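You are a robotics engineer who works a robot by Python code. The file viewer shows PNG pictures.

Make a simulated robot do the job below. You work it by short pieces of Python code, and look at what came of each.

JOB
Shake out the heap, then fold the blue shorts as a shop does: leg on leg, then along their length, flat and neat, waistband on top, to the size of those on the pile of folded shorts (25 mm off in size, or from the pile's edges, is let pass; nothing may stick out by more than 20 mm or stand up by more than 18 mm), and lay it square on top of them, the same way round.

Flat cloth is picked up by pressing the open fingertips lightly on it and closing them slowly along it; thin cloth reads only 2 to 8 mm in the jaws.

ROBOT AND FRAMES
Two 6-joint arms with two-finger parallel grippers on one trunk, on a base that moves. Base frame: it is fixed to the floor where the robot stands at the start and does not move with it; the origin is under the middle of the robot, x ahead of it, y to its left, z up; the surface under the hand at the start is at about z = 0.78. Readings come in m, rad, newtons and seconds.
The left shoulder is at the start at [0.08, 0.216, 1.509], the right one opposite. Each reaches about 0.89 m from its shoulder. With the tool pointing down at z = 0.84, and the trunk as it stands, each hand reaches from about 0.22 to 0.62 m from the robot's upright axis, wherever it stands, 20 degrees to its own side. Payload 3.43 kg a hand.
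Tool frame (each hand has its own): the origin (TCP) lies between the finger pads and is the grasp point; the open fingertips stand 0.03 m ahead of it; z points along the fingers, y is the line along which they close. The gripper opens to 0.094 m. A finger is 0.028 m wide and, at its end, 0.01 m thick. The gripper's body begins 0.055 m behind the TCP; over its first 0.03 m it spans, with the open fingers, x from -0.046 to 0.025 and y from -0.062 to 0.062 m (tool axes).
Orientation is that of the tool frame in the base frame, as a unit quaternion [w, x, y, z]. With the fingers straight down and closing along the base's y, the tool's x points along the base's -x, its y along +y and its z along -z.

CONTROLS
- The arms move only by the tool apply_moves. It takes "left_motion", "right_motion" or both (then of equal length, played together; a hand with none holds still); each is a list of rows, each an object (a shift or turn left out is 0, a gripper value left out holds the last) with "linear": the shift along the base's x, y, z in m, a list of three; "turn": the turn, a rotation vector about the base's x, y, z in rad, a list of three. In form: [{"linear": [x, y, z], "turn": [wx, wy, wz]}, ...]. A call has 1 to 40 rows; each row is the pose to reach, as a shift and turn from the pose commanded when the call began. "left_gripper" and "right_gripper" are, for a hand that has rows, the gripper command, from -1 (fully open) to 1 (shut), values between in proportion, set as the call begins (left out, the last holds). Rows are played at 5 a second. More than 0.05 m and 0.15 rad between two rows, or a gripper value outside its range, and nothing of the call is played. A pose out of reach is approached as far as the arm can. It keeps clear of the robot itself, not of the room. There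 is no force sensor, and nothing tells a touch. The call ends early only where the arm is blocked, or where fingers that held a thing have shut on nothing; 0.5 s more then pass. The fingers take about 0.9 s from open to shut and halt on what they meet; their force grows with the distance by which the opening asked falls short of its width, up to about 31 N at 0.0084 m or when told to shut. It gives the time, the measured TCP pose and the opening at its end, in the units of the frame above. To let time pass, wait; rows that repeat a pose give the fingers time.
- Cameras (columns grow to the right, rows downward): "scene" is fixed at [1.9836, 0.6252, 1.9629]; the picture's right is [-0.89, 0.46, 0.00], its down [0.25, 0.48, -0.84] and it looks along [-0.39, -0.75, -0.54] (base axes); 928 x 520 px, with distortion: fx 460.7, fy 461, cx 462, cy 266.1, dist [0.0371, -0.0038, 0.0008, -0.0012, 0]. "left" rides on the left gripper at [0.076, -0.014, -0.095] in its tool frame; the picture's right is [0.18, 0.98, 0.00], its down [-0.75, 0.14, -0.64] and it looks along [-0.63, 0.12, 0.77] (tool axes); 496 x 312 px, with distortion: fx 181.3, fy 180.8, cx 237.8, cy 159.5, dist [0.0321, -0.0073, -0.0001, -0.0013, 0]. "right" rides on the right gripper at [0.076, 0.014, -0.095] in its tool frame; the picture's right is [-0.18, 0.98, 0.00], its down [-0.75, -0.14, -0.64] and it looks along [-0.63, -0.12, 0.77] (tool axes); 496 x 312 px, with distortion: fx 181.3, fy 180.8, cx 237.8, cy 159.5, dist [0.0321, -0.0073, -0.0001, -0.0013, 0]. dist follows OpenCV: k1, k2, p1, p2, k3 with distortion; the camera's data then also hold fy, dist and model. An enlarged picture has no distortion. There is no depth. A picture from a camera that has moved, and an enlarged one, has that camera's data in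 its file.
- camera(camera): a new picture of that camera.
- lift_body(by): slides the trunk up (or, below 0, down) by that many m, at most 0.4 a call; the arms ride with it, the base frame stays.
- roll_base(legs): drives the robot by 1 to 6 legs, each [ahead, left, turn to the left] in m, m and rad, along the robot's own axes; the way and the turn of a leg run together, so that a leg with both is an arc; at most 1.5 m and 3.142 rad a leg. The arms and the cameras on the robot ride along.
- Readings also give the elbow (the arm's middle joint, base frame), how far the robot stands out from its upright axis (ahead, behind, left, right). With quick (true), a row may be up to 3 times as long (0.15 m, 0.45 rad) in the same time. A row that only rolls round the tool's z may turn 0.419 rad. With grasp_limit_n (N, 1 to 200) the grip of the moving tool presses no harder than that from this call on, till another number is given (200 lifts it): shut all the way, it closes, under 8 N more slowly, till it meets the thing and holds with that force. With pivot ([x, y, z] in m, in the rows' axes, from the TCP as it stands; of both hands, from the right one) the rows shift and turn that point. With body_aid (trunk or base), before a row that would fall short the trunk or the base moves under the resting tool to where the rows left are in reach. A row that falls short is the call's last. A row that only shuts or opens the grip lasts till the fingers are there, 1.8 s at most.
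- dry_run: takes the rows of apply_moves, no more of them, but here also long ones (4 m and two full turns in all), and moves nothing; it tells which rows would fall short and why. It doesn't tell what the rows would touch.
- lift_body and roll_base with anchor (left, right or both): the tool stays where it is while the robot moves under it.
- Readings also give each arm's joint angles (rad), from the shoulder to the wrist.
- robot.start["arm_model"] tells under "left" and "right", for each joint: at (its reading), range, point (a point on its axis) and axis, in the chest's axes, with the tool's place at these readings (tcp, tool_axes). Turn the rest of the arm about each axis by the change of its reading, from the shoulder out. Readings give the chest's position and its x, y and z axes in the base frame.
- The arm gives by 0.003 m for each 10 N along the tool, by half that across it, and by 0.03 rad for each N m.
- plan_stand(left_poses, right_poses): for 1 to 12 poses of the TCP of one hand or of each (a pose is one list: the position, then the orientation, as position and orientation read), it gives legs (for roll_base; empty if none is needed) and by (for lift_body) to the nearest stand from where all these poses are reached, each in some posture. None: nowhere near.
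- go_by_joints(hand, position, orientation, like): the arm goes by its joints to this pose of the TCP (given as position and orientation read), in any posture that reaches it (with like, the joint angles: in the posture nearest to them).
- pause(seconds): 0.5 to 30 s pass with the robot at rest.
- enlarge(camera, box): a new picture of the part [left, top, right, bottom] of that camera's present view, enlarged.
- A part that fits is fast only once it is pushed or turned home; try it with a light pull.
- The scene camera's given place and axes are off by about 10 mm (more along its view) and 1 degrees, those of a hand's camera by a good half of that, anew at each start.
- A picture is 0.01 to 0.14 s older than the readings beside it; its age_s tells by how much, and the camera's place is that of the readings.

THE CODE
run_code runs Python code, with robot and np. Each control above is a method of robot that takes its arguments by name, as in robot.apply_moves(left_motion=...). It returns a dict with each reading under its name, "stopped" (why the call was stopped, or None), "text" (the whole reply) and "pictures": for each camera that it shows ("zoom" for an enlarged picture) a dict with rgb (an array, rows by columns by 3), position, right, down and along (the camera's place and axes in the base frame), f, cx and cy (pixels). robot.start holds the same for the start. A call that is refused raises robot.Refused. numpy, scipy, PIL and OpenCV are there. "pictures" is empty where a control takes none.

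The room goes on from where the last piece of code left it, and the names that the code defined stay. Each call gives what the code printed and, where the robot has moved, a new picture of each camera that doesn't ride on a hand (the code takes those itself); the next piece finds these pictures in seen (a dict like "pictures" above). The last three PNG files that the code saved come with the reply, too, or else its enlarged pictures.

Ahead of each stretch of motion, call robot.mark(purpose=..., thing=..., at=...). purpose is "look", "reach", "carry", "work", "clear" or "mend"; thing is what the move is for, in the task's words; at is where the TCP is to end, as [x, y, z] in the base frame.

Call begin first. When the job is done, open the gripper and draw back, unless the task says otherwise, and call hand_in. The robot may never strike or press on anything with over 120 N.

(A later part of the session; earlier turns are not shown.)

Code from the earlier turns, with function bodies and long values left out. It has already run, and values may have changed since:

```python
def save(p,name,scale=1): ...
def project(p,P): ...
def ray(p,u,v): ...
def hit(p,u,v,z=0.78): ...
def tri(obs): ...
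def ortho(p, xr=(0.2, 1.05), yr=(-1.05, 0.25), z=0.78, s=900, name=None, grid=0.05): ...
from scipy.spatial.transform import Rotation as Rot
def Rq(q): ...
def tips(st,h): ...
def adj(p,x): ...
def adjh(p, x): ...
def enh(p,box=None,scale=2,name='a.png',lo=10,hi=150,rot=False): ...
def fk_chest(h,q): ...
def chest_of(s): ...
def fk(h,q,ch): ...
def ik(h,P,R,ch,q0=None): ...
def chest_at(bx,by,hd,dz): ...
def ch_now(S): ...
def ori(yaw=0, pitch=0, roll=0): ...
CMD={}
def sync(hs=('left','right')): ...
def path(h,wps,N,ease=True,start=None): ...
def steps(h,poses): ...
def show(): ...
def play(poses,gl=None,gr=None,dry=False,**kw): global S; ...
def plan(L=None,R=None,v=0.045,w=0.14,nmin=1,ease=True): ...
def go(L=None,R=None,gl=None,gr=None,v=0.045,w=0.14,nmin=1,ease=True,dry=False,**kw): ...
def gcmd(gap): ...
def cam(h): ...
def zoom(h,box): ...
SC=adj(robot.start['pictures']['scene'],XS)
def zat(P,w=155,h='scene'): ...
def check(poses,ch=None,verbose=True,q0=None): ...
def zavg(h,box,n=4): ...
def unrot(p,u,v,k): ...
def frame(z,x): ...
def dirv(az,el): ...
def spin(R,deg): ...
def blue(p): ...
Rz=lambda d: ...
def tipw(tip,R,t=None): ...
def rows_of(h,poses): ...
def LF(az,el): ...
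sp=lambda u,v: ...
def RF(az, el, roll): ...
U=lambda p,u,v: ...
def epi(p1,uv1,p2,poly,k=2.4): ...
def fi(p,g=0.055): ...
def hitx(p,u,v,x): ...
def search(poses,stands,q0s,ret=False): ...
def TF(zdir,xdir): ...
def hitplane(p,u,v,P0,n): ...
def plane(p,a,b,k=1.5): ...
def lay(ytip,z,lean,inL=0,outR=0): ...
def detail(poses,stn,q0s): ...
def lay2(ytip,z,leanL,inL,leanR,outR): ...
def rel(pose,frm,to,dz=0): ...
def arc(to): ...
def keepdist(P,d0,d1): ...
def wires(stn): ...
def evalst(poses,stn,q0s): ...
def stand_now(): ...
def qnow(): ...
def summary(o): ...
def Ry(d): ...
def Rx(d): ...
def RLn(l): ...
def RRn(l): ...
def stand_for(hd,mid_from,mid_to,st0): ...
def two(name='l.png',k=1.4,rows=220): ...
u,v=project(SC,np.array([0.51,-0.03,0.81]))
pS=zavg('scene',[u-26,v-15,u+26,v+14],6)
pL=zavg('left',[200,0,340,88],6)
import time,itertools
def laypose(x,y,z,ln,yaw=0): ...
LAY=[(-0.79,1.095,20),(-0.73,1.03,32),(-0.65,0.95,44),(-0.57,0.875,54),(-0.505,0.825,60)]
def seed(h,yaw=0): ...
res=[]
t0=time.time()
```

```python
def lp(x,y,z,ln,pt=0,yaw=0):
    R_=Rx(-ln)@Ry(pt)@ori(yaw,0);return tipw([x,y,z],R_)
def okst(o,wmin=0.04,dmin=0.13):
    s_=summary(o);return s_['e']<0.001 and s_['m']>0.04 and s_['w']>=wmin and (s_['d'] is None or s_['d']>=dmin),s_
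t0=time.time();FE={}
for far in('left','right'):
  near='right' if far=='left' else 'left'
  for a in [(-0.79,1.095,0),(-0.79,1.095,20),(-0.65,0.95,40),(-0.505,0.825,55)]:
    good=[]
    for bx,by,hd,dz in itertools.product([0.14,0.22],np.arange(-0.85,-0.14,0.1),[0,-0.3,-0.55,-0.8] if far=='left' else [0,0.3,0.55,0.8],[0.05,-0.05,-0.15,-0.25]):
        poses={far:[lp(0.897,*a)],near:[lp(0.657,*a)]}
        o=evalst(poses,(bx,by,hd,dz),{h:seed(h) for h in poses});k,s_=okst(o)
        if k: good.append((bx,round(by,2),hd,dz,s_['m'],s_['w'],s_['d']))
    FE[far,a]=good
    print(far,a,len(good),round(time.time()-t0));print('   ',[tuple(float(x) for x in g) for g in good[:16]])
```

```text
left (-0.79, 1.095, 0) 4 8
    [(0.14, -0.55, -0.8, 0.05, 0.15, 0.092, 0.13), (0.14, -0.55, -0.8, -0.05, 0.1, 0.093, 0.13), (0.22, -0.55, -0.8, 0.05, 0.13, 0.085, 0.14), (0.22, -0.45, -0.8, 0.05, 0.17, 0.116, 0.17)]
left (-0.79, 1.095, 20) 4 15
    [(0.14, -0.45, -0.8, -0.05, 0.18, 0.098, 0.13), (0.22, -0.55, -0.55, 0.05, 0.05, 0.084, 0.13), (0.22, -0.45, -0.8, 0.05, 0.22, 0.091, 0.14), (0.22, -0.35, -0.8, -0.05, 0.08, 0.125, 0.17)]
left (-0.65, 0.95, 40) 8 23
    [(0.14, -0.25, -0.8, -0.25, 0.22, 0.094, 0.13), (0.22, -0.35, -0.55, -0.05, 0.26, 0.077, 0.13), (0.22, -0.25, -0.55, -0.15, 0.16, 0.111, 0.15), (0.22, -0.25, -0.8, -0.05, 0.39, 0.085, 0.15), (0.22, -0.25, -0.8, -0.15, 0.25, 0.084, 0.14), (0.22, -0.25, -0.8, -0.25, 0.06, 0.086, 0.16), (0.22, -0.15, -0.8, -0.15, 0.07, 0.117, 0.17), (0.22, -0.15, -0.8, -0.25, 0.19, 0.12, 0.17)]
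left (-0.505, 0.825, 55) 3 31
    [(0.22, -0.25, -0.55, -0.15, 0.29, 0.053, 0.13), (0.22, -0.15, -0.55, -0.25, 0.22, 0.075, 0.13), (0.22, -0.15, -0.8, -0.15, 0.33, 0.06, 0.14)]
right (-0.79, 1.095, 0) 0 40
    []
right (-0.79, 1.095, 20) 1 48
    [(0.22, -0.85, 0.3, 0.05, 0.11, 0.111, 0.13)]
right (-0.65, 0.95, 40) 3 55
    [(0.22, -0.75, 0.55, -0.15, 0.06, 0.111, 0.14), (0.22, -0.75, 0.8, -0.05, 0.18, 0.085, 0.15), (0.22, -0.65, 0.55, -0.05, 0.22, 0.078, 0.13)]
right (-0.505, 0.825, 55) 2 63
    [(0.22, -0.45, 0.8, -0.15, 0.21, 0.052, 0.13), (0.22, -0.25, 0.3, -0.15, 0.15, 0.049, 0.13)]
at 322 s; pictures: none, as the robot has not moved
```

```python
def legok(bx,by): return min(np.hypot(bx-0.47,by-0.02),np.hypot(bx-0.47,by+0.94))>=0.395
t0=time.time()
for far in('left','right'):
  near='right' if far=='left' else 'left'
  for a,pts in [((-0.79,1.095,5),(10,10)),((-0.65,0.95,25),(10,10)),((-0.505,0.825,45),(0,10))]:
    good=[]
    for (bx,by),hd,dz in itertools.product([(0.225,y) for y in(-0.62,-0.54,-0.46,-0.38,-0.3)]+[(0.15,-0.22),(0.15,-0.3),(0.15,-0.7)],[-0.2,-0.4,-0.6,-0.8] if far=='left' else [0.2,0.4,0.6,0.8],[0.05,-0.05,-0.15,-0.25]):
        poses={far:[lp(0.897,*a,pt=pts[0])],near:[lp(0.657,*a,pt=pts[1])]}
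        o=evalst(poses,(bx,by,hd,dz),{h:seed(h) for h in poses});k,s_=okst(o,0.038,0.115)
        if k: good.append((bx,round(by,2),hd,dz,s_['m'],s_['w'],s_['d']))
    good.sort(key=lambda g:-g[-1])
    print(far,a,len(good),round(time.time()-t0));print('   ',[tuple(float(x) for x in g) for g in good[:14]])
```

```text
left (-0.79, 1.095, 5) 11 3
    [(0.225, -0.38, -0.8, 0.05, 0.09, 0.131, 0.19), (0.225, -0.38, -0.8, -0.05, 0.05, 0.134, 0.18), (0.225, -0.46, -0.6, 0.05, 0.2, 0.126, 0.17), (0.225, -0.46, -0.8, 0.05, 0.26, 0.103, 0.17), (0.225, -0.54, -0.4, 0.05, 0.12, 0.126, 0.15), (0.225, -0.54, -0.6, 0.05, 0.17, 0.1, 0.15), (0.225, -0.54, -0.8, 0.05, 0.24, 0.073, 0.15), (0.225, -0.62, -0.2, 0.05, 0.08, 0.125, 0.14), (0.225, -0.62, -0.4, 0.05, 0.11, 0.097, 0.13), (0.225, -0.62, -0.6, 0.05, 0.17, 0.073, 0.13), (0.225, -0.62, -0.8, 0.05, 0.23, 0.045, 0.12)]
left (-0.65, 0.95, 25) 24 6
    [(0.225, -0.3, -0.8, 0.05, 0.25, 0.081, 0.17), (0.225, -0.38, -0.6, 0.05, 0.33, 0.077, 0.16), (0.225, -0.3, -0.4, -0.15, 0.1, 0.128, 0.16), (0.225, -0.3, -0.6, -0.05, 0.41, 0.106, 0.16), (0.225, -0.3, -0.6, -0.15, 0.15, 0.101, 0.16), (0.225, -0.3, -0.8, -0.15, 0.22, 0.079, 0.16), (0.15, -0.22, -0.8, -0.15, 0.05, 0.115, 0.16), (0.15, -0.22, -0.8, -0.25, 0.21, 0.117, 0.16), (0.225, -0.46, -0.4, 0.05, 0.3, 0.074, 0.15), (0.225, -0.38, -0.6, -0.15, 0.08, 0.074, 0.15), (0.225, -0.3, -0.8, -0.05, 0.48, 0.077, 0.15), (0.15, -0.3, -0.6, -0.15, 0.23, 0.114, 0.15), (0.15, -0.3, -0.8, -0.05, 0.26, 0.089, 0.15), (0.15, -0.3, -0.8, -0.25, 0.13, 0.094, 0.15)]
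left (-0.505, 0.825, 45) 4 9
    [(0.225, -0.38, -0.2, -0.15, 0.13, 0.05, 0.14), (0.225, -0.3, -0.4, -0.15, 0.28, 0.051, 0.14), (0.15, -0.22, -0.6, -0.25, 0.34, 0.066, 0.13), (0.15, -0.3, -0.4, -0.25, 0.15, 0.065, 0.12)]
right (-0.79, 1.095, 5) 0 13
    []
right (-0.65, 0.95, 25) 3 16
    [(0.225, -0.62, 0.4, 0.05, 0.43, 0.064, 0.13), (0.225, -0.54, 0.2, 0.05, 0.28, 0.064, 0.13), (0.15, -0.7, 0.6, -0.05, 0.44, 0.079, 0.12)]
right (-0.505, 0.825, 45) 4 19
    [(0.225, -0.54, 0.8, -0.15, 0.19, 0.057, 0.16), (0.225, -0.46, 0.6, -0.15, 0.24, 0.053, 0.15), (0.225, -0.38, 0.4, -0.15, 0.33, 0.05, 0.14), (0.225, -0.3, 0.2, -0.15, 0.13, 0.049, 0.14)]
at 322 s; pictures: none, as the robot has not moved
```

```python
RH=Rx(-20)@Ry(5)@ori(-105,0);RH2=Rx(-20)@Ry(10)@ori(-92,0)
hemL=[tipw([0.494,0.0,0.84],RH),tipw([0.494,-0.018,0.798],RH),tipw([0.445,-0.012,0.80],RH2)]
good=[]
for ln in(20,35):
  RP=ori(50,ln)
  for bx,by,hd,dz in itertools.product([0.03,0.08,0.13],[-0.36,-0.3,-0.24],[-0.1,0.05,0.2,0.35],[-0.28,-0.2]):
    poses={'left':hemL,'right':[tipw([0.635,-0.035,0.79],RP)]*3}
    o=evalst(poses,(bx,by,hd,dz),{'left':np.array([0.3,0,0,2,0,-1.5,-1.8]),'right':seed('right')});k,s_=okst(o,0.07,0.13)
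    if k: good.append((ln,bx,by,hd,dz,s_['m'],s_['w'],s_['d']))
print([tuple(float(x) for x in g) for g in good])
good=[]
for bx,by,hd,dz in itertools.product([0.02,0.08,0.14],[-0.3,-0.22,-0.14,-0.06],[-0.3,-0.45,-0.6],[-0.28,-0.2,-0.12]):
    if not legok(bx,by): continue
    poses={'left':[lp(0.737,-0.19,0.785,0)],'right':[lp(0.497,-0.19,0.785,0)]}
    o=evalst(poses,(bx,by,hd,dz),{h:seed(h) for h in poses});k,s_=okst(o,0.045,0.13)
    if k: good.append((bx,by,hd,dz,s_['m'],s_['w'],s_['d']))
print([tuple(float(x) for x in g) for g in good])
```

```text
[(20.0, 0.03, -0.36, 0.35, -0.2, 0.06, 0.134, 0.14), (20.0, 0.03, -0.3, 0.35, -0.2, 0.07, 0.138, 0.14), (20.0, 0.03, -0.24, 0.2, -0.2, 0.05, 0.127, 0.14), (20.0, 0.03, -0.24, 0.35, -0.2, 0.09, 0.139, 0.14), (35.0, 0.03, -0.36, 0.35, -0.2, 0.06, 0.125, 0.13), (35.0, 0.03, -0.3, 0.35, -0.2, 0.07, 0.129, 0.13), (35.0, 0.03, -0.24, 0.2, -0.2, 0.05, 0.12, 0.13), (35.0, 0.03, -0.24, 0.35, -0.2, 0.09, 0.134, 0.13)]
[(0.08, -0.14, -0.3, -0.12, 0.22, 0.071, 0.13), (0.08, -0.06, -0.3, -0.2, 0.13, 0.098, 0.13), (0.08, -0.06, -0.45, -0.12, 0.16, 0.08, 0.15), (0.08, -0.06, -0.6, -0.12, 0.46, 0.062, 0.13)]
at 322 s; pictures: none, as the robot has not moved
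```

```python
from scipy.optimize import minimize
def score(poses,stn,q0s,wmin=0.045,dmin=0.12):
    o=evalst(poses,stn,q0s);hs=[h for h in('left','right') if h in o]
    e=max(o[h]['e'].max() for h in hs);m=min(o[h]['m'].min() for h in hs);w=min(o[h]['w'].min() for h in hs);d=o['d'].min() if 'd' in o else 1
    z=min(o[h]['z'].min() for h in hs)
    leg=min(np.hypot(stn[0]-0.47,stn[1]-0.02),np.hypot(stn[0]-0.47,stn[1]+0.94))
    return min(m/0.25,(w-wmin)/0.03,(d-dmin)/0.04,(z-0.87)/0.03,(leg-0.39)/0.015,(0.232-stn[0])/0.007,(0.095-stn[3])/0.01)-e*100,summary(o)
def opt(poses,x0,q0s,n=120,**kw):
    x0=np.array(x0,float);sim=[x0]+[x0+np.eye(4)[i]*[-0.04,-0.05,0.12,0.05][i] for i in range(4)]
    r=minimize(lambda x:-score(poses,tuple(x),q0s,**kw)[0],x0,method='Nelder-Mead',options=dict(initial_simplex=np.array(sim),maxfev=n))
    return np.round(r.x,3),round(-r.fun,2),score(poses,tuple(r.x),q0s,**kw)[1]
q0s={h:seed(h) for h in('left','right')}
poses={'left':[lp(0.737,-0.19,0.785,0)],'right':[lp(0.497,-0.19,0.785,0)]}
for x0 in[(0.08,-0.1,-0.4,-0.12),(0.1,-0.15,-0.3,-0.05),(0.03,-0.05,-0.5,-0.2)]: print('pinch L far',opt(poses,x0,q0s))
poses={'right':[lp(0.737,-0.19,0.785,0)],'left':[lp(0.497,-0.19,0.785,0)]}
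for x0 in[(0.1,-0.3,0.4,-0.12)]: print('pinch R far',opt(poses,x0,q0s))
for ln in(20,35):
    poses={'left':hemL,'right':[tipw([0.635,-0.035,0.79],ori(50,ln))]*3}
    print('hem',ln,opt(poses,(0.08,-0.28,0.2,-0.15),{'left':np.array([0.3,0,0,2,0,-1.5,-1.8]),'right':seed('right')},wmin=0.06))
print('hem L only',score({'left':hemL},stand_now(),qnow()),opt({'left':hemL},(0.05,-0.2,-0.2,-0.15),qnow(),wmin=0.06))
```

```text
pinch L far (array([ 0.072, -0.04 , -0.591, -0.103]), np.float64(0.81), {'e': 0.0, 'm': 0.21, 'w': 0.07, 'z': 1.08, 'd': 0.15})
pinch L far (array([ 0.111, -0.158, -0.284, -0.071]), np.float64(0.68), {'e': 0.0, 'm': 0.18, 'w': 0.065, 'z': 1.09, 'd': 0.15})
pinch L far (array([ 0.072, -0.033, -0.537, -0.125]), np.float64(0.78), {'e': 0.0, 'm': 0.19, 'w': 0.079, 'z': 1.05, 'd': 0.15})
pinch R far (array([ 0.221, -0.354,  0.322, -0.056]), np.float64(1.54), {'e': 0.0, 'm': 0.39, 'w': 0.093, 'z': 1.09, 'd': 0.18})
hem 20 (array([ 0.229, -0.389,  0.519, -0.079]), np.float64(0.47), {'e': 0.0, 'm': 0.2, 'w': 0.083, 'z': 1.07, 'd': 0.14})
hem 35 (array([ 0.23 , -0.327,  0.44 , -0.008]), np.float64(0.34), {'e': 0.0, 'm': 0.44, 'w': 0.072, 'z': 1.14, 'd': 0.13})
hem L only (np.float64(-4.764140896121786), {'e': 0.048, 'm': 0.0, 'w': 0.181, 'z': 0.88, 'd': None}) (array([-0.092,  0.071, -0.492, -0.029]), np.float64(2.96), {'e': 0.0, 'm': 0.74, 'w': 0.149, 'z': 1.12, 'd': None})
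at 322 s; pictures: none, as the robot has not moved
```

```python
qh={'left':np.array([0.3,0,0,2,0,-1.5,-1.8]),'right':seed('right')}
RH=Rx(-15)@Ry(8)@ori(-105,0);RH2=Rx(-15)@Ry(12)@ori(-92,0)
hemL=[tipw([0.494,0.0,0.84],RH),tipw([0.494,-0.018,0.798],RH),tipw([0.445,-0.012,0.80],RH2)]
for stn in[(0.11,-0.158,-0.28,-0.07),(0.14,-0.2,-0.15,-0.07),(0.15,-0.24,0.0,-0.08),(0.15,-0.26,0.15,-0.08),(0.18,-0.3,0.3,-0.08)]:
    print(stn,'L',score({'left':hemL},stn,qh)[1])
    for tip in([0.635,-0.05,0.79],[0.66,-0.06,0.79]):
        for az,ln in((50,10),(70,25),(90,20),(30,30)):
            print('    ',tip,az,ln,score({'left':hemL,'right':[tipw(tip,ori(az,ln))]*3},stn,qh)[1])
```

```text
(0.11, -0.158, -0.28, -0.07) L {'e': 0.0, 'm': 0.5, 'w': 0.066, 'z': 1.09, 'd': None}
     [0.635, -0.05, 0.79] 50 10 {'e': 0.019, 'm': -0.08, 'w': 0.066, 'z': 1.09, 'd': 0.14}
     [0.635, -0.05, 0.79] 70 25 {'e': 0.004, 'm': -0.08, 'w': 0.066, 'z': 1.09, 'd': 0.15}
     [0.635, -0.05, 0.79] 90 20 {'e': 0.023, 'm': -0.08, 'w': 0.066, 'z': 1.09, 'd': 0.14}
     [0.635, -0.05, 0.79] 30 30 {'e': 0.0, 'm': 0.41, 'w': 0.055, 'z': 1.09, 'd': 0.13}
     [0.66, -0.06, 0.79] 50 10 {'e': 0.029, 'm': -0.08, 'w': 0.066, 'z': 1.09, 'd': 0.16}
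     [0.66, -0.06, 0.79] 70 25 {'e': 0.016, 'm': -0.08, 'w': 0.066, 'z': 1.09, 'd': 0.17}
     [0.66, -0.06, 0.79] 90 20 {'e': 0.034, 'm': -0.08, 'w': 0.066, 'z': 1.09, 'd': 0.17}
     [0.66, -0.06, 0.79] 30 30 {'e': 0.0, 'm': 0.24, 'w': 0.066, 'z': 1.09, 'd': 0.16}
(0.14, -0.2, -0.15, -0.07) L {'e': 0.0, 'm': 0.46, 'w': 0.062, 'z': 1.09, 'd': None}
     [0.635, -0.05, 0.79] 50 10 {'e': 0.001, 'm': -0.08, 'w': 0.062, 'z': 1.09, 'd': 0.15}
     [0.635, -0.05, 0.79] 70 25 {'e': 0.0, 'm': 0.41, 'w': 0.062, 'z': 1.09, 'd': 0.15}
     [0.635, -0.05, 0.79] 90 20 {'e': 0.002, 'm': -0.08, 'w': 0.062, 'z': 1.09, 'd': 0.15}
     [0.635, -0.05, 0.79] 30 30 {'e': 0.0, 'm': 0.46, 'w': 0.046, 'z': 1.09, 'd': 0.13}
     [0.66, -0.06, 0.79] 50 10 {'e': 0.01, 'm': -0.08, 'w': 0.062, 'z': 1.09, 'd': 0.17}
     [0.66, -0.06, 0.79] 70 25 {'e': 0.0, 'm': 0.23, 'w': 0.062, 'z': 1.09, 'd': 0.18}
     [0.66, -0.06, 0.79] 90 20 {'e': 0.012, 'm': -0.08, 'w': 0.062, 'z': 1.09, 'd': 0.18}
     [0.66, -0.06, 0.79] 30 30 {'e': 0.0, 'm': 0.46, 'w': 0.058, 'z': 1.09, 'd': 0.16}
(0.15, -0.24, 0.0, -0.08) L {'e': 0.0, 'm': 0.39, 'w': 0.07, 'z': 1.07, 'd': None}
     [0.635, -0.05, 0.79] 50 10 {'e': 0.0, 'm': 0.32, 'w': 0.07, 'z': 1.07, 'd': 0.15}
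     [0.635, -0.05, 0.79] 70 25 {'e': 0.0, 'm': 0.39, 'w': 0.07, 'z': 1.07, 'd': 0.15}
     [0.635, -0.05, 0.79] 90 20 {'e': 0.0, 'm': 0.37, 'w': 0.07, 'z': 1.07, 'd': 0.15}
     [0.635, -0.05, 0.79] 30 30 {'e': 0.0, 'm': 0.39, 'w': 0.054, 'z': 1.07, 'd': 0.13}
     [0.66, -0.06, 0.79] 50 10 {'e': 0.0, 'm': 0.15, 'w': 0.07, 'z': 1.07, 'd': 0.17}
     [0.66, -0.06, 0.79] 70 25 {'e': 0.0, 'm': 0.39, 'w': 0.07, 'z': 1.07, 'd': 0.18}
     [0.66, -0.06, 0.79] 90 20 {'e': 0.0, 'm': 0.2, 'w': 0.07, 'z': 1.07, 'd': 0.18}
     [0.66, -0.06, 0.79] 30 30 {'e': 0.0, 'm': 0.39, 'w': 0.061, 'z': 1.07, 'd': 0.16}
(0.15, -0.26, 0.15, -0.08) L {'e': 0.0, 'm': 0.37, 'w': 0.089, 'z': 1.07, 'd': None}
     [0.635, -0.05, 0.79] 50 10 {'e': 0.0, 'm': 0.37, 'w': 0.089, 'z': 1.07, 'd': 0.15}
     [0.635, -0.05, 0.79] 70 25 {'e': 0.0, 'm': 0.37, 'w': 0.089, 'z': 1.07, 'd': 0.15}
     [0.635, -0.05, 0.79] 90 20 {'e': 0.0, 'm': 0.37, 'w': 0.089, 'z': 1.07, 'd': 0.15}
     [0.635, -0.05, 0.79] 30 30 {'e': 0.0, 'm': 0.37, 'w': 0.065, 'z': 1.07, 'd': 0.13}
     [0.66, -0.06, 0.79] 50 10 {'e': 0.0, 'm': 0.37, 'w': 0.089, 'z': 1.07, 'd': 0.17}
     [0.66, -0.06, 0.79] 70 25 {'e': 0.0, 'm': 0.37, 'w': 0.089, 'z': 1.07, 'd': 0.18}
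     [0.66, -0.06, 0.79] 90 20 {'e': 0.0, 'm': 0.37, 'w': 0.089, 'z': 1.07, 'd': 0.18}
     [0.66, -0.06, 0.79] 30 30 {'e': 0.0, 'm': 0.37, 'w': 0.078, 'z': 1.07, 'd': 0.16}
(0.18, -0.3, 0.3, -0.08) L {'e': 0.0, 'm': 0.34, 'w': 0.091, 'z': 1.06, 'd': None}
     [0.635, -0.05, 0.79] 50 10 {'e': 0.0, 'm': 0.34, 'w': 0.091, 'z': 1.06, 'd': 0.15}
     [0.635, -0.05, 0.79] 70 25 {'e': 0.0, 'm': 0.34, 'w': 0.091, 'z': 1.06, 'd': 0.15}
     [0.635, -0.05, 0.79] 90 20 {'e': 0.0, 'm': 0.34, 'w': 0.091, 'z': 1.06, 'd': 0.15}
     [0.635, -0.05, 0.79] 30 30 {'e': 0.0, 'm': 0.34, 'w': 0.066, 'z': 1.06, 'd': 0.13}
     [0.66, -0.06, 0.79] 50 10 {'e': 0.0, 'm': 0.34, 'w': 0.091, 'z': 1.06, 'd': 0.17}
     [0.66, -0.06, 0.79] 70 25 {'e': 0.0, 'm': 0.34, 'w': 0.091, 'z': 1.06, 'd': 0.18}
     [0.66, -0.06, 0.79] 90 20 {'e': 0.0, 'm': 0.34, 'w': 0.091, 'z': 1.06, 'd': 0.18}
     [0.66, -0.06, 0.79] 30 30 {'e': 0.0, 'm': 0.34, 'w': 0.076, 'z': 1.06, 'd': 0.16}
at 322 s; pictures: none, as the robot has not moved
```

```python
stH=(0.125,-0.185,-0.21,-0.085)
RP=ori(50,30)
print(score({'left':hemL,'right':[tipw([0.65,-0.05,0.79],RP)]*3},stH,qh))
print(score({'left':[lp(0.737,-0.19,0.785,0)],'right':[lp(0.497,-0.19,0.785,0)]},stH,q0s))
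def elb(h,pose,stn,q0):
    q,e,m=ik(h,pose[0],pose[1],chest_at(*stn),q0);el=fk(h,q,chest_at(*stn))[2][3]
    return np.round(Rot.from_euler('z',-stn[2]).as_matrix()@(el-[stn[0],stn[1],0]),3),np.round(q,2)
for ps in hemL: print(elb('left',ps,stH,qh['left']))
print(elb('right',lp(0.497,-0.19,0.785,0),stH,qh['right']),elb('left',lp(0.737,-0.19,0.785,0),stH,q0s['left']))
```

```text
(np.float64(0.5404036722618196), {'e': 0.0, 'm': 0.43, 'w': 0.061, 'z': 1.07, 'd': 0.15})
(np.float64(0.1696114433478211), {'e': 0.0, 'm': 0.4, 'w': 0.058, 'z': 1.07, 'd': 0.13})
(array([-0.011,  0.172,  1.073]), array([ 0.44, -0.38,  0.  ,  2.04,  0.29, -1.58, -2.03]))
(array([-0.013,  0.18 ,  1.073]), array([ 0.36, -0.38,  0.  ,  1.91,  0.28, -1.43, -1.99]))
(array([-0.062,  0.145,  1.096]), array([ 0.46, -0.55,  0.  ,  2.01,  0.31, -1.32, -1.89]))
(array([ 0.143, -0.152,  1.07 ]), array([-0.79,  0.15,  0.  ,  1.38,  0.  , -1.53,  0.58])) (array([0.309, 0.175, 1.144]), array([-0.18,  0.59,  0.  ,  0.7 , -0.  , -1.29,  0.39]))
at 322 s; pictures: none, as the robot has not moved
```

```python
def score2(groups,stn,wmin=0.045,dmin=0.12):
    sc=[];info=[]
    for poses,q0 in groups:
        s_,i_=score(poses,stn,q0,wmin,dmin);em=1
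        for h,ps in poses.items():
            for p_ in ps[-2:]:
                el,q=elb(h,p_,stn,q0[h]);y_=el[1] if h=='left' else -el[1]
                em=min(em,max(y_-0.178,el[0]-0.08))
        sc.append(min(s_,em/0.02));i_['el']=round(float(em),3);info.append(i_)
    return min(sc),info
def opt2(groups,x0,n=120,**kw):
    x0=np.array(x0,float);sim=[x0]+[x0+np.eye(4)[i]*[-0.04,0.05,0.12,-0.05][i] for i in range(4)]
    r=minimize(lambda x:-score2(groups,tuple(x),**kw)[0],x0,method='Nelder-Mead',options=dict(initial_simplex=np.array(sim),maxfev=n))
    return np.round(r.x,3),round(-r.fun,2),score2(groups,tuple(r.x),**kw)[1]
pin={'left':[lp(0.737,-0.19,0.785,0)],'right':[lp(0.497,-0.19,0.785,0)]}
for lx,ly in((-12,0),(-5,0)):
    RH=Rx(lx)@Ry(ly)@ori(-105,0);RH2=Rx(lx/2)@Ry(ly)@ori(-92,0)
    hemL=[tipw([0.494,-0.018,0.798],RH),tipw([0.448,-0.012,0.80],RH2)]
    g1=({'left':hemL,'right':[tipw([0.65,-0.05,0.79],ori(50,30))]*2},qh)
    print(lx,ly,'joint',opt2([g1,(pin,q0s)],(0.09,-0.15,-0.2,-0.09),n=90))
    print(lx,ly,'hem',opt2([g1],(0.09,-0.2,0.0,-0.1),n=90))
```

```text
-12 0 joint (array([ 0.079, -0.072, -0.458, -0.111]), np.float64(0.72), [{'e': 0.0, 'm': 0.2, 'w': 0.084, 'z': 1.04, 'd': 0.15, 'el': 0.022}, {'e': 0.0, 'm': 0.18, 'w': 0.075, 'z': 1.06, 'd': 0.15, 'el': 0.105}])
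-12 0 hem (array([ 0.09 , -0.438,  0.448, -0.131]), np.float64(0.75), [{'e': 0.0, 'm': 0.2, 'w': 0.126, 'z': 1.03, 'd': 0.15, 'el': 0.119}])
-5 0 joint (array([ 0.086, -0.093, -0.351, -0.121]), np.float64(0.64), [{'e': 0.0, 'm': 0.33, 'w': 0.085, 'z': 1.03, 'd': 0.15, 'el': 0.035}, {'e': 0.0, 'm': 0.17, 'w': 0.08, 'z': 1.04, 'd': 0.15, 'el': 0.088}])
-5 0 hem (array([ 0.213, -0.629,  0.914, -0.187]), np.float64(0.64), [{'e': 0.0, 'm': 0.33, 'w': 0.141, 'z': 1.05, 'd': 0.15, 'el': 0.241}])
at 322 s; pictures: none, as the robot has not moved
```

```python
stH=(0.082,-0.085,-0.40,-0.115)
RH=Rx(-12)@Ry(0)@ori(-105,0)
robot.mark(purpose='reach',thing='blue shorts, puckered hem corner',at=[0.494,0.0,0.875])
S=robot.lift_body(by=0.165,anchor='both');sync();show()
P1=plan(L=[tipw([0.462,-0.07,0.848],Rx(2)@Ry(25)@ori(-95,0)),tipw([0.494,-0.006,0.848],RH)],R=[([0.53,-0.42,0.91],ori(70,28))],v=0.03,w=0.14)
check(P1)
r=play(P1,dry=True)
if 'every row' in r['text']:
    play(P1,gl=gcmd(0.046))
    S=robot.roll_base(legs=[arc(stH[:3])],anchor='left');sync();show()
    cL5=cam('left');enh(cL5,scale=2.5,name='l.png',lo=0,hi=200)
```

```text
left [0.4251, -0.0972, 0.8579] err [0. 0. 0.] 0.0 gap 0.0245 q [0.365, -0.361, 0.0, 1.946, 0.183, -0.859, -2.053] el [-0.01, -0.231, 1.041]
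right [0.5224, -0.439, 0.8565] err [0. 0. 0.] 0.0 gap 0.026 q [-0.583, -0.021, 0.0, 1.578, -0.583, -0.859, -0.768] el [0.1, -0.613, 1.03]
t 325.1 stopped None base [0.0, -0.4132, -0.004] chest z 1.3928
left N 9 err 0.0000 margin 0.17 dq 0.16 qmin [ 0.38 -0.33  0.    1.38  0.15 -1.83 -2.32] qmax [ 0.53  0.35  0.    1.97  0.2  -0.97 -2.06] elbow zmin 1.03
right N 9 err 0.0000 margin 0.48 dq 0.14 qmin [-0.57 -0.02  0.    1.6  -0.48 -1.53 -0.96] qmax [-0.28  0.23  0.    1.69  0.39 -0.91 -0.82] elbow zmin 1.03
every row is in reach
left [0.4932, 0.0003, 0.8766] err [-0.0008  0.0001 -0.0007] 0.005 gap 0.0465 q [0.531, 0.358, 0.0, 1.363, 0.188, -1.827, -2.323] el [0.217, -0.117, 1.067]
right [0.5299, -0.4198, 0.9106] err [-0.0001  0.0002  0.0006] 0.005 gap 0.026 q [-0.281, 0.237, 0.0, 1.583, 0.389, -1.527, -0.902] el [0.192, -0.596, 1.05]
t 327.4 stopped None base [0.0, -0.4132, -0.004] chest z 1.3928
left [0.494, -0.0089, 0.8767] err [0. 0. 0.] 0.0 gap 0.0465 q [0.248, -0.257, 0.0, 2.082, 0.213, -1.791, -1.627] el [0.182, 0.084, 1.033]
right [0.5663, -0.3067, 0.9113] err [0. 0. 0.] 0.0 gap 0.026 q [-0.281, 0.239, 0.0, 1.583, 0.387, -1.527, -0.902] el [0.187, -0.336, 1.05]
t 334.5 stopped None base [0.0737, -0.0939, -0.407] chest z 1.3928
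at 334 s; pictures: scene, l.png
```

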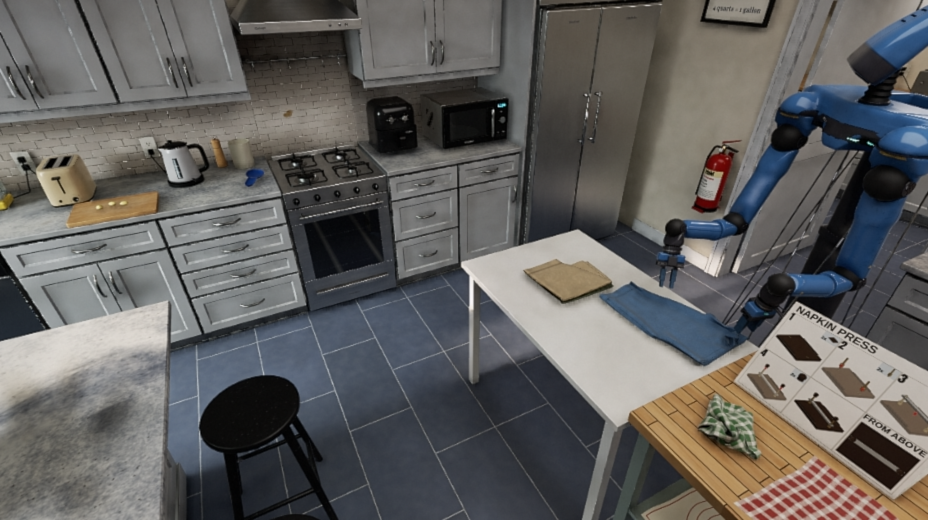

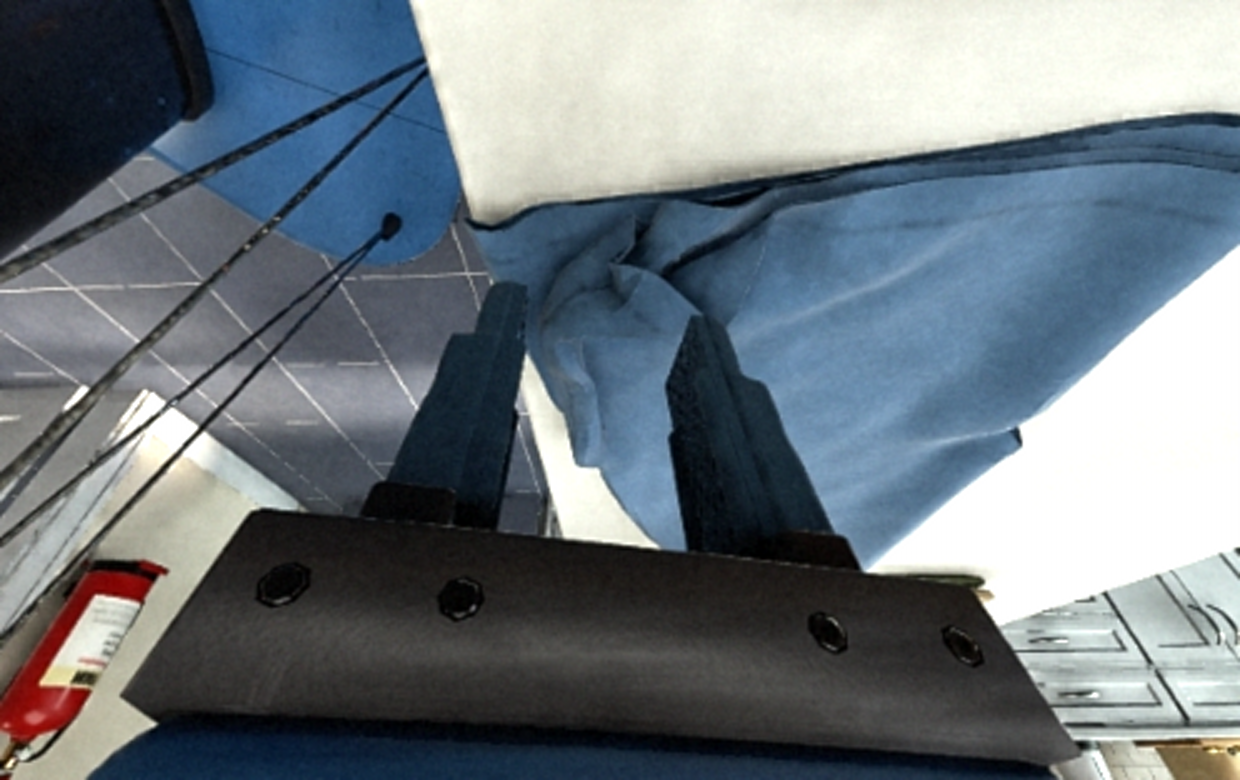

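```python
pL5=zavg('left',[185,62,325,150],6);enh(pL5,scale=2.5,name='l.png',lo=0,hi=170)
ortho(pL5,xr=(0.43,0.6),yr=(-0.09,0.03),z=0.805,s=6000,name='o.png',grid=0.01)
for nm,X in dict(A=[0.544,-0.044,0.819],B=[0.505,-0.013,0.814],C=[0.508,-0.007,0.793],base=[0.562,-0.003,0.805]).items(): print(nm,np.round(project(pL5,np.array(X))*2.5))
```

```text
Traceback (most recent call last):
  File "code130", line 3, in <module>
    ortho(pL5,xr=(0.43,0.6),yr=(-0.09,0.03),z=0.805,s=6000,name='o.png',grid=0.01)
    ~~~~~^^^^^^^^^^^^^^^^^^^^^^^^^^^^^^^^^^^^^^^^^^^^^^^^^^^^^^^^^^^^^^^^^^^^^^^^^
  File "code2", line 45, in ortho
    if name: Image.fromarray(im).save(name)
             ~~~~~~~~~~~~~~~^^^^
TypeError: Cannot handle this data type: (1, 1, 3), <f4
at 334 s; pictures: l.png
```

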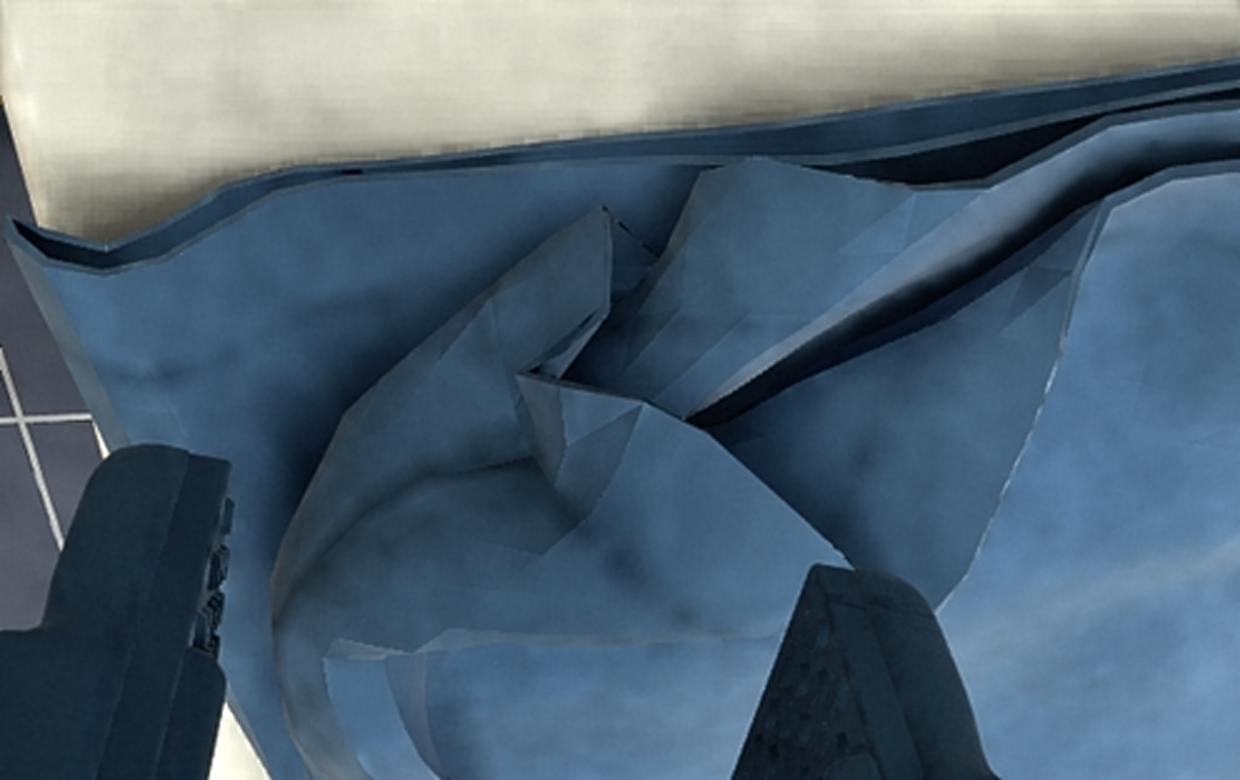

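```python
def u8(p,k=1.0): q=dict(p);q['rgb']=np.clip(p['rgb'].astype(np.float32)*k,0,255).astype(np.uint8);return q
ortho(u8(pL5,1.5),xr=(0.43,0.6),yr=(-0.09,0.03),z=0.805,s=6000,name='o.png',grid=0.01)
for nm,X in dict(A=[0.544,-0.044,0.819],B=[0.505,-0.013,0.814],C=[0.508,-0.007,0.793],base=[0.562,-0.003,0.805]).items(): print(nm,np.round(project(pL5,np.array(X))*2.5))
for nm,a,b in (('B',(720,390),(520,375)),('C',(688,505),(604,207)),('hump',(640,540),(755,157)),('base',(545,565),(1107,207))):
    X,e=tri([(pS,a[0]/1.3,a[1]/1.3),(pL5,b[0]/2.5,b[1]/2.5)]);print(nm,np.round(X,3),np.round(e,4))
print(tri([(pL,600/2.5,47/2.5),(pL5,604/2.5,207/2.5)]),tri([(pL,672/2.5,125/2.5),(pL5,520/2.5,375/2.5)]))
```

```text
A [923. 611.]
B [568. 379.]
C [584. 210.]
base [1140.  193.]
B [ 0.5   -0.015  0.81 ] [0.0005 0.0005]
C [ 0.51  -0.008  0.792] [0.0008 0.0008]
hump [ 0.526 -0.005  0.792] [0.0018 0.0018]
base [ 0.56  -0.005  0.803] [0.0001 0.0001]
(array([ 0.50980716, -0.00612512,  0.79323898]), [np.float64(0.0005225219841121005), np.float64(0.0005225219841119278)]) (array([ 0.4998777 , -0.01330172,  0.81153237]), [np.float64(0.000493281186101718), np.float64(0.0004932811861016591)])
at 334 s; pictures: o.png
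```

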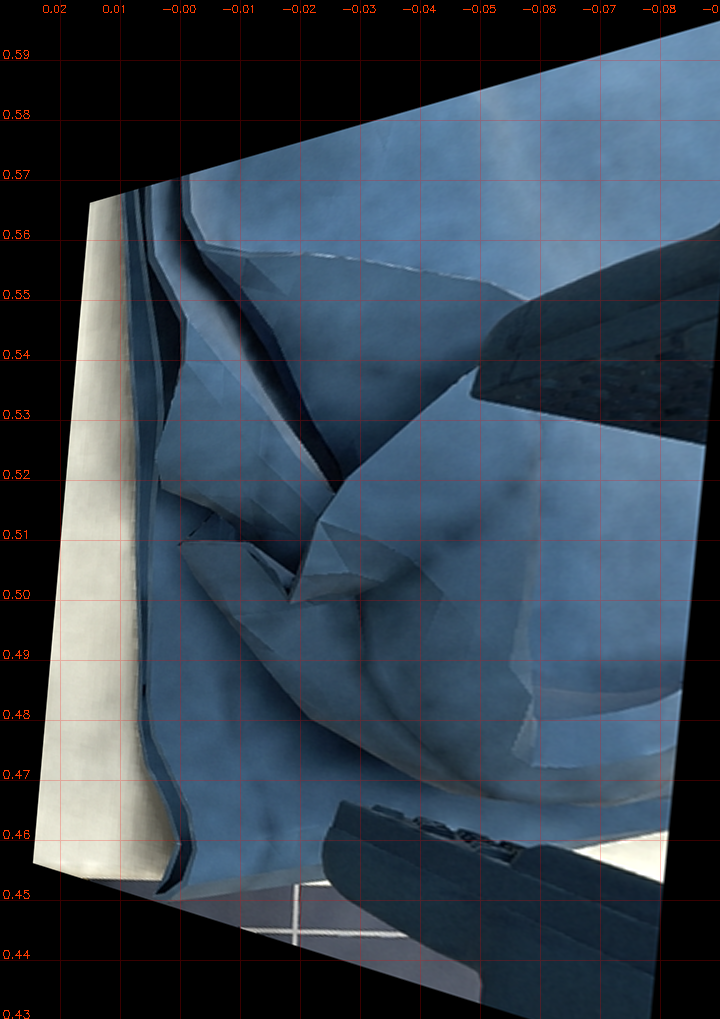

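```python
RH=Rx(-12)@ori(-108,0);RP=ori(50,30)
P1=plan(L=[tipw([0.497,-0.005,0.825],RH,0.45),tipw([0.497,-0.008,0.803],RH,0.8),tipw([0.496,-0.018,0.801],RH,1)],
        R=[tipw([0.635,-0.10,0.85],RP,0.55),tipw([0.652,-0.048,0.812],RP,0.85),tipw([0.652,-0.046,0.7925],RP,1)],v=0.04,w=0.1,nmin=13)
check(P1);print(summary(evalst(P1,stand_now(),qnow())))
r=play(P1,dry=True)
if 'every row' in r['text']:
    robot.mark(purpose='reach',thing='blue shorts, puckered hem corner',at=list(P1['left'][-1][0]))
    play(P1)
    a=zavg('left',[150,60,350,186],4);enh(a,scale=2.5,name='l.png',lo=0,hi=150)
    p=zat([0.56,-0.04,0.81],w=100);enh(p,scale=1.3,name='s.png',lo=0,hi=160)
```

```text
left N 13 err 0.0000 margin 0.21 dq 0.02 qmin [ 0.25 -0.25  0.    1.94  0.21 -1.8  -1.75] qmax [ 0.3  -0.24  0.    2.07  0.21 -1.65 -1.65] elbow zmin 1.03
right N 13 err 0.0000 margin 0.50 dq 0.14 qmin [-0.76  0.26  0.    0.54  0.31 -1.5  -0.86] qmax [-0.34  0.69  0.    1.55  0.38 -0.8  -0.65] elbow zmin 1.05
{'e': 0.0, 'm': 0.21, 'w': 0.083, 'z': 1.03, 'd': 0.15}
every row is in reach
left [0.4961, -0.0119, 0.8306] err [ 0.0001 -0.0001  0.0003] 0.003 gap 0.0465 q [0.237, -0.26, 0.0, 1.943, 0.206, -1.644, -1.691] el [0.181, 0.085, 1.033]
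right [0.643, -0.0578, 0.8193] err [ 0.0006 -0.0003  0.0008] 0.004 gap 0.026 q [-0.754, 0.663, 0.0, 0.595, 0.349, -0.827, -0.707] el [0.304, -0.235, 1.13]
t 337.5 stopped None base [0.0737, -0.094, -0.407] chest z 1.3928
at 338 s; pictures: scene, l.png, s.png
```

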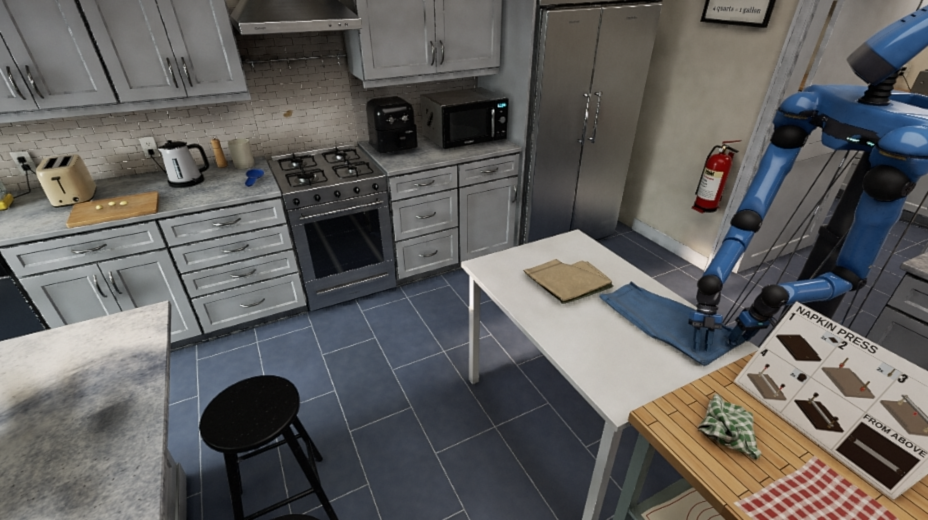

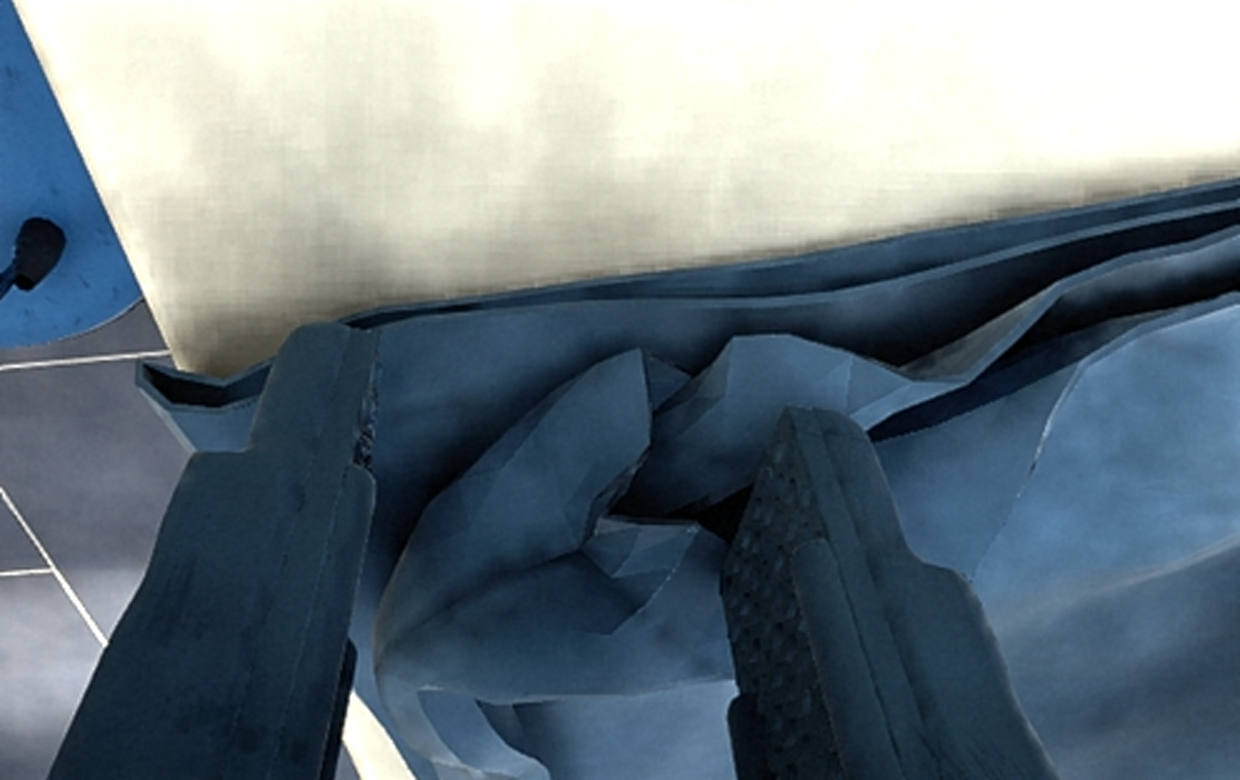

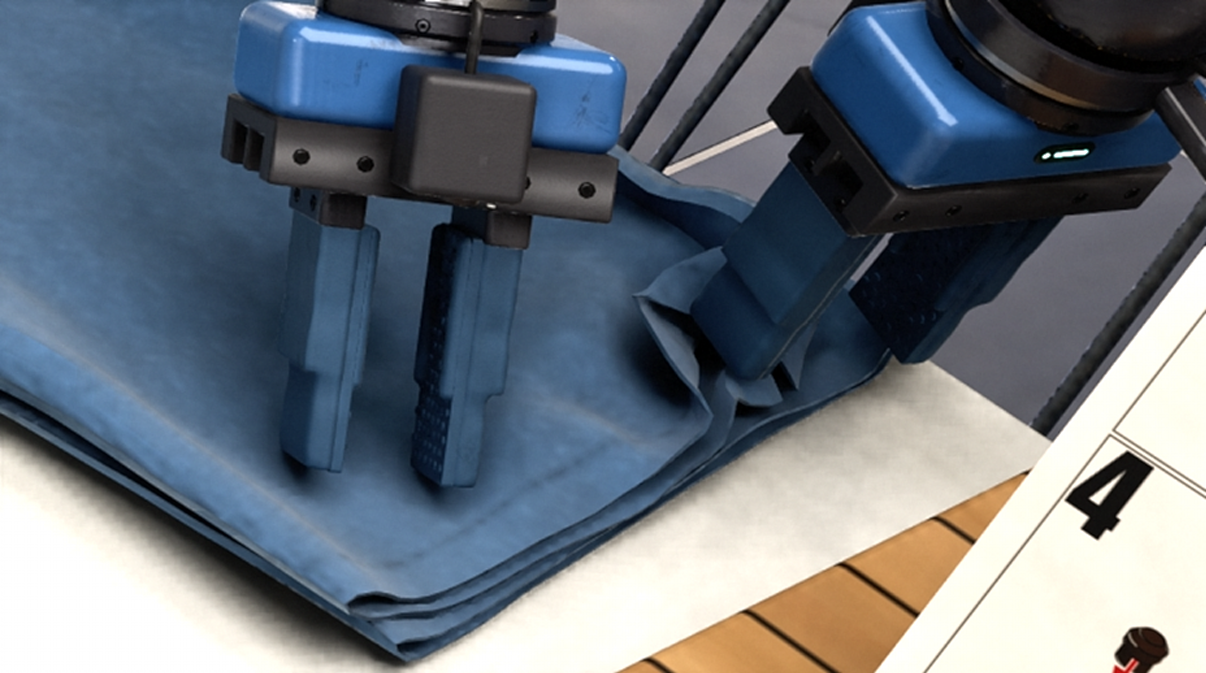

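```python
go(L=[(CMD['left'][0],None)],R=[(CMD['right'][0]+[0,0,-0.0015],None)],gl=1,nmin=3,grasp_limit_n=20)
a=zavg('left',[150,60,350,186],4);enh(a,scale=2.5,name='l.png',lo=0,hi=150)
```

```text
left [0.4969, -0.0126, 0.8298] err [ 0.0009 -0.0008 -0.0005] 0.004 gap 0.0022 q [0.237, -0.257, 0.0, 1.936, 0.208, -1.641, -1.689] el [0.182, 0.085, 1.033]
right [0.6429, -0.058, 0.8177] err [ 0.0005 -0.0005  0.0007] 0.004 gap 0.026 q [-0.754, 0.67, 0.0, 0.576, 0.353, -0.817, -0.714] el [0.305, -0.234, 1.132]
t 341.1 stopped None base [0.0737, -0.094, -0.407] chest z 1.3928
at 341 s; pictures: scene, l.png
```

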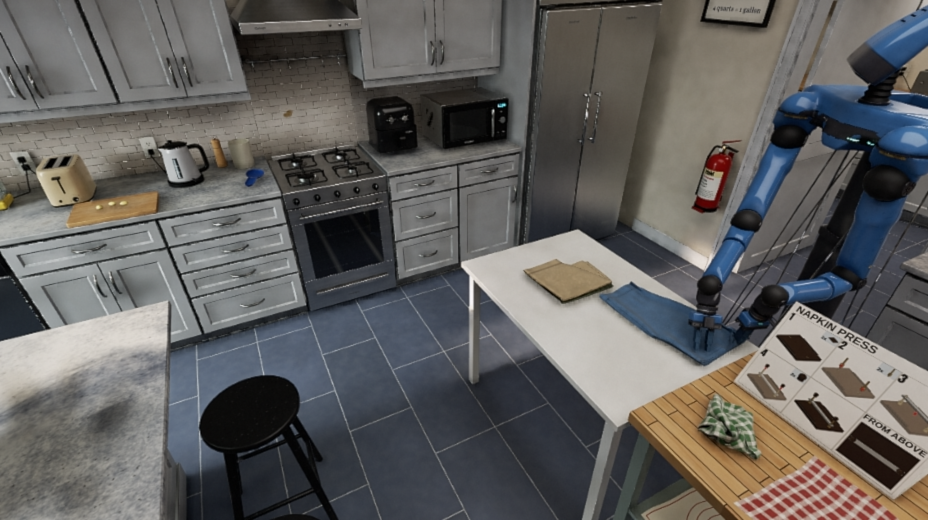

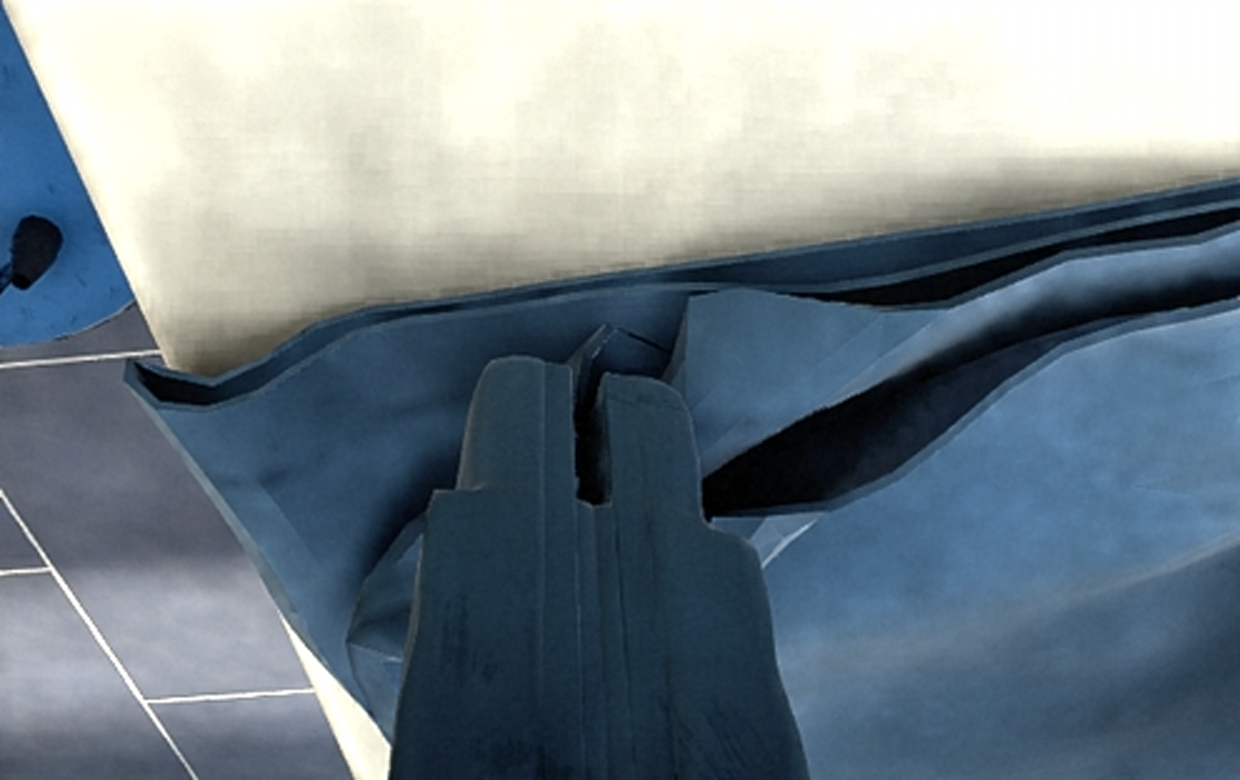

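```python
RH2=Rx(-8)@ori(-95,0)
P1=plan(L=[tipw([0.49,-0.017,0.803],RH,0.25),tipw([0.456,-0.012,0.804],RH2,1)],R=[(CMD['right'][0]+[0,0,-0.002],None,0.2),(CMD['right'][0]+[0,0,-0.002],None,1)],v=0.008,w=0.1)
r=play(P1,dry=True)
if 'every row' in r['text']:
    robot.mark(purpose='work',thing='blue shorts, pull hem corner flat',at=list(P1['left'][-1][0]))
    play(P1,gl=1,grasp_limit_n=31)
    a=zavg('left',[150,40,400,197],4);enh(a,scale=2.5,name='l.png',lo=0,hi=150)
    p=zat([0.56,-0.04,0.81],w=100);enh(p,scale=1.3,name='s.png',lo=0,hi=160)
```

```text
every row is in reach
left [0.4576, -0.0084, 0.834] err [ 0.0016 -0.0006  0.0003] 0.005 gap 0.0022 q [0.164, -0.36, 0.0, 2.035, 0.136, -1.637, -1.4] el [0.147, 0.098, 1.041]
right [0.6426, -0.0577, 0.8172] err [ 0.0002 -0.0002  0.0022] 0.004 gap 0.0264 q [-0.754, 0.675, 0.0, 0.564, 0.356, -0.812, -0.717] el [0.306, -0.234, 1.133]
t 343.0 stopped None base [0.0737, -0.094, -0.407] chest z 1.3928
at 343 s; pictures: scene, l.png, s.png
```

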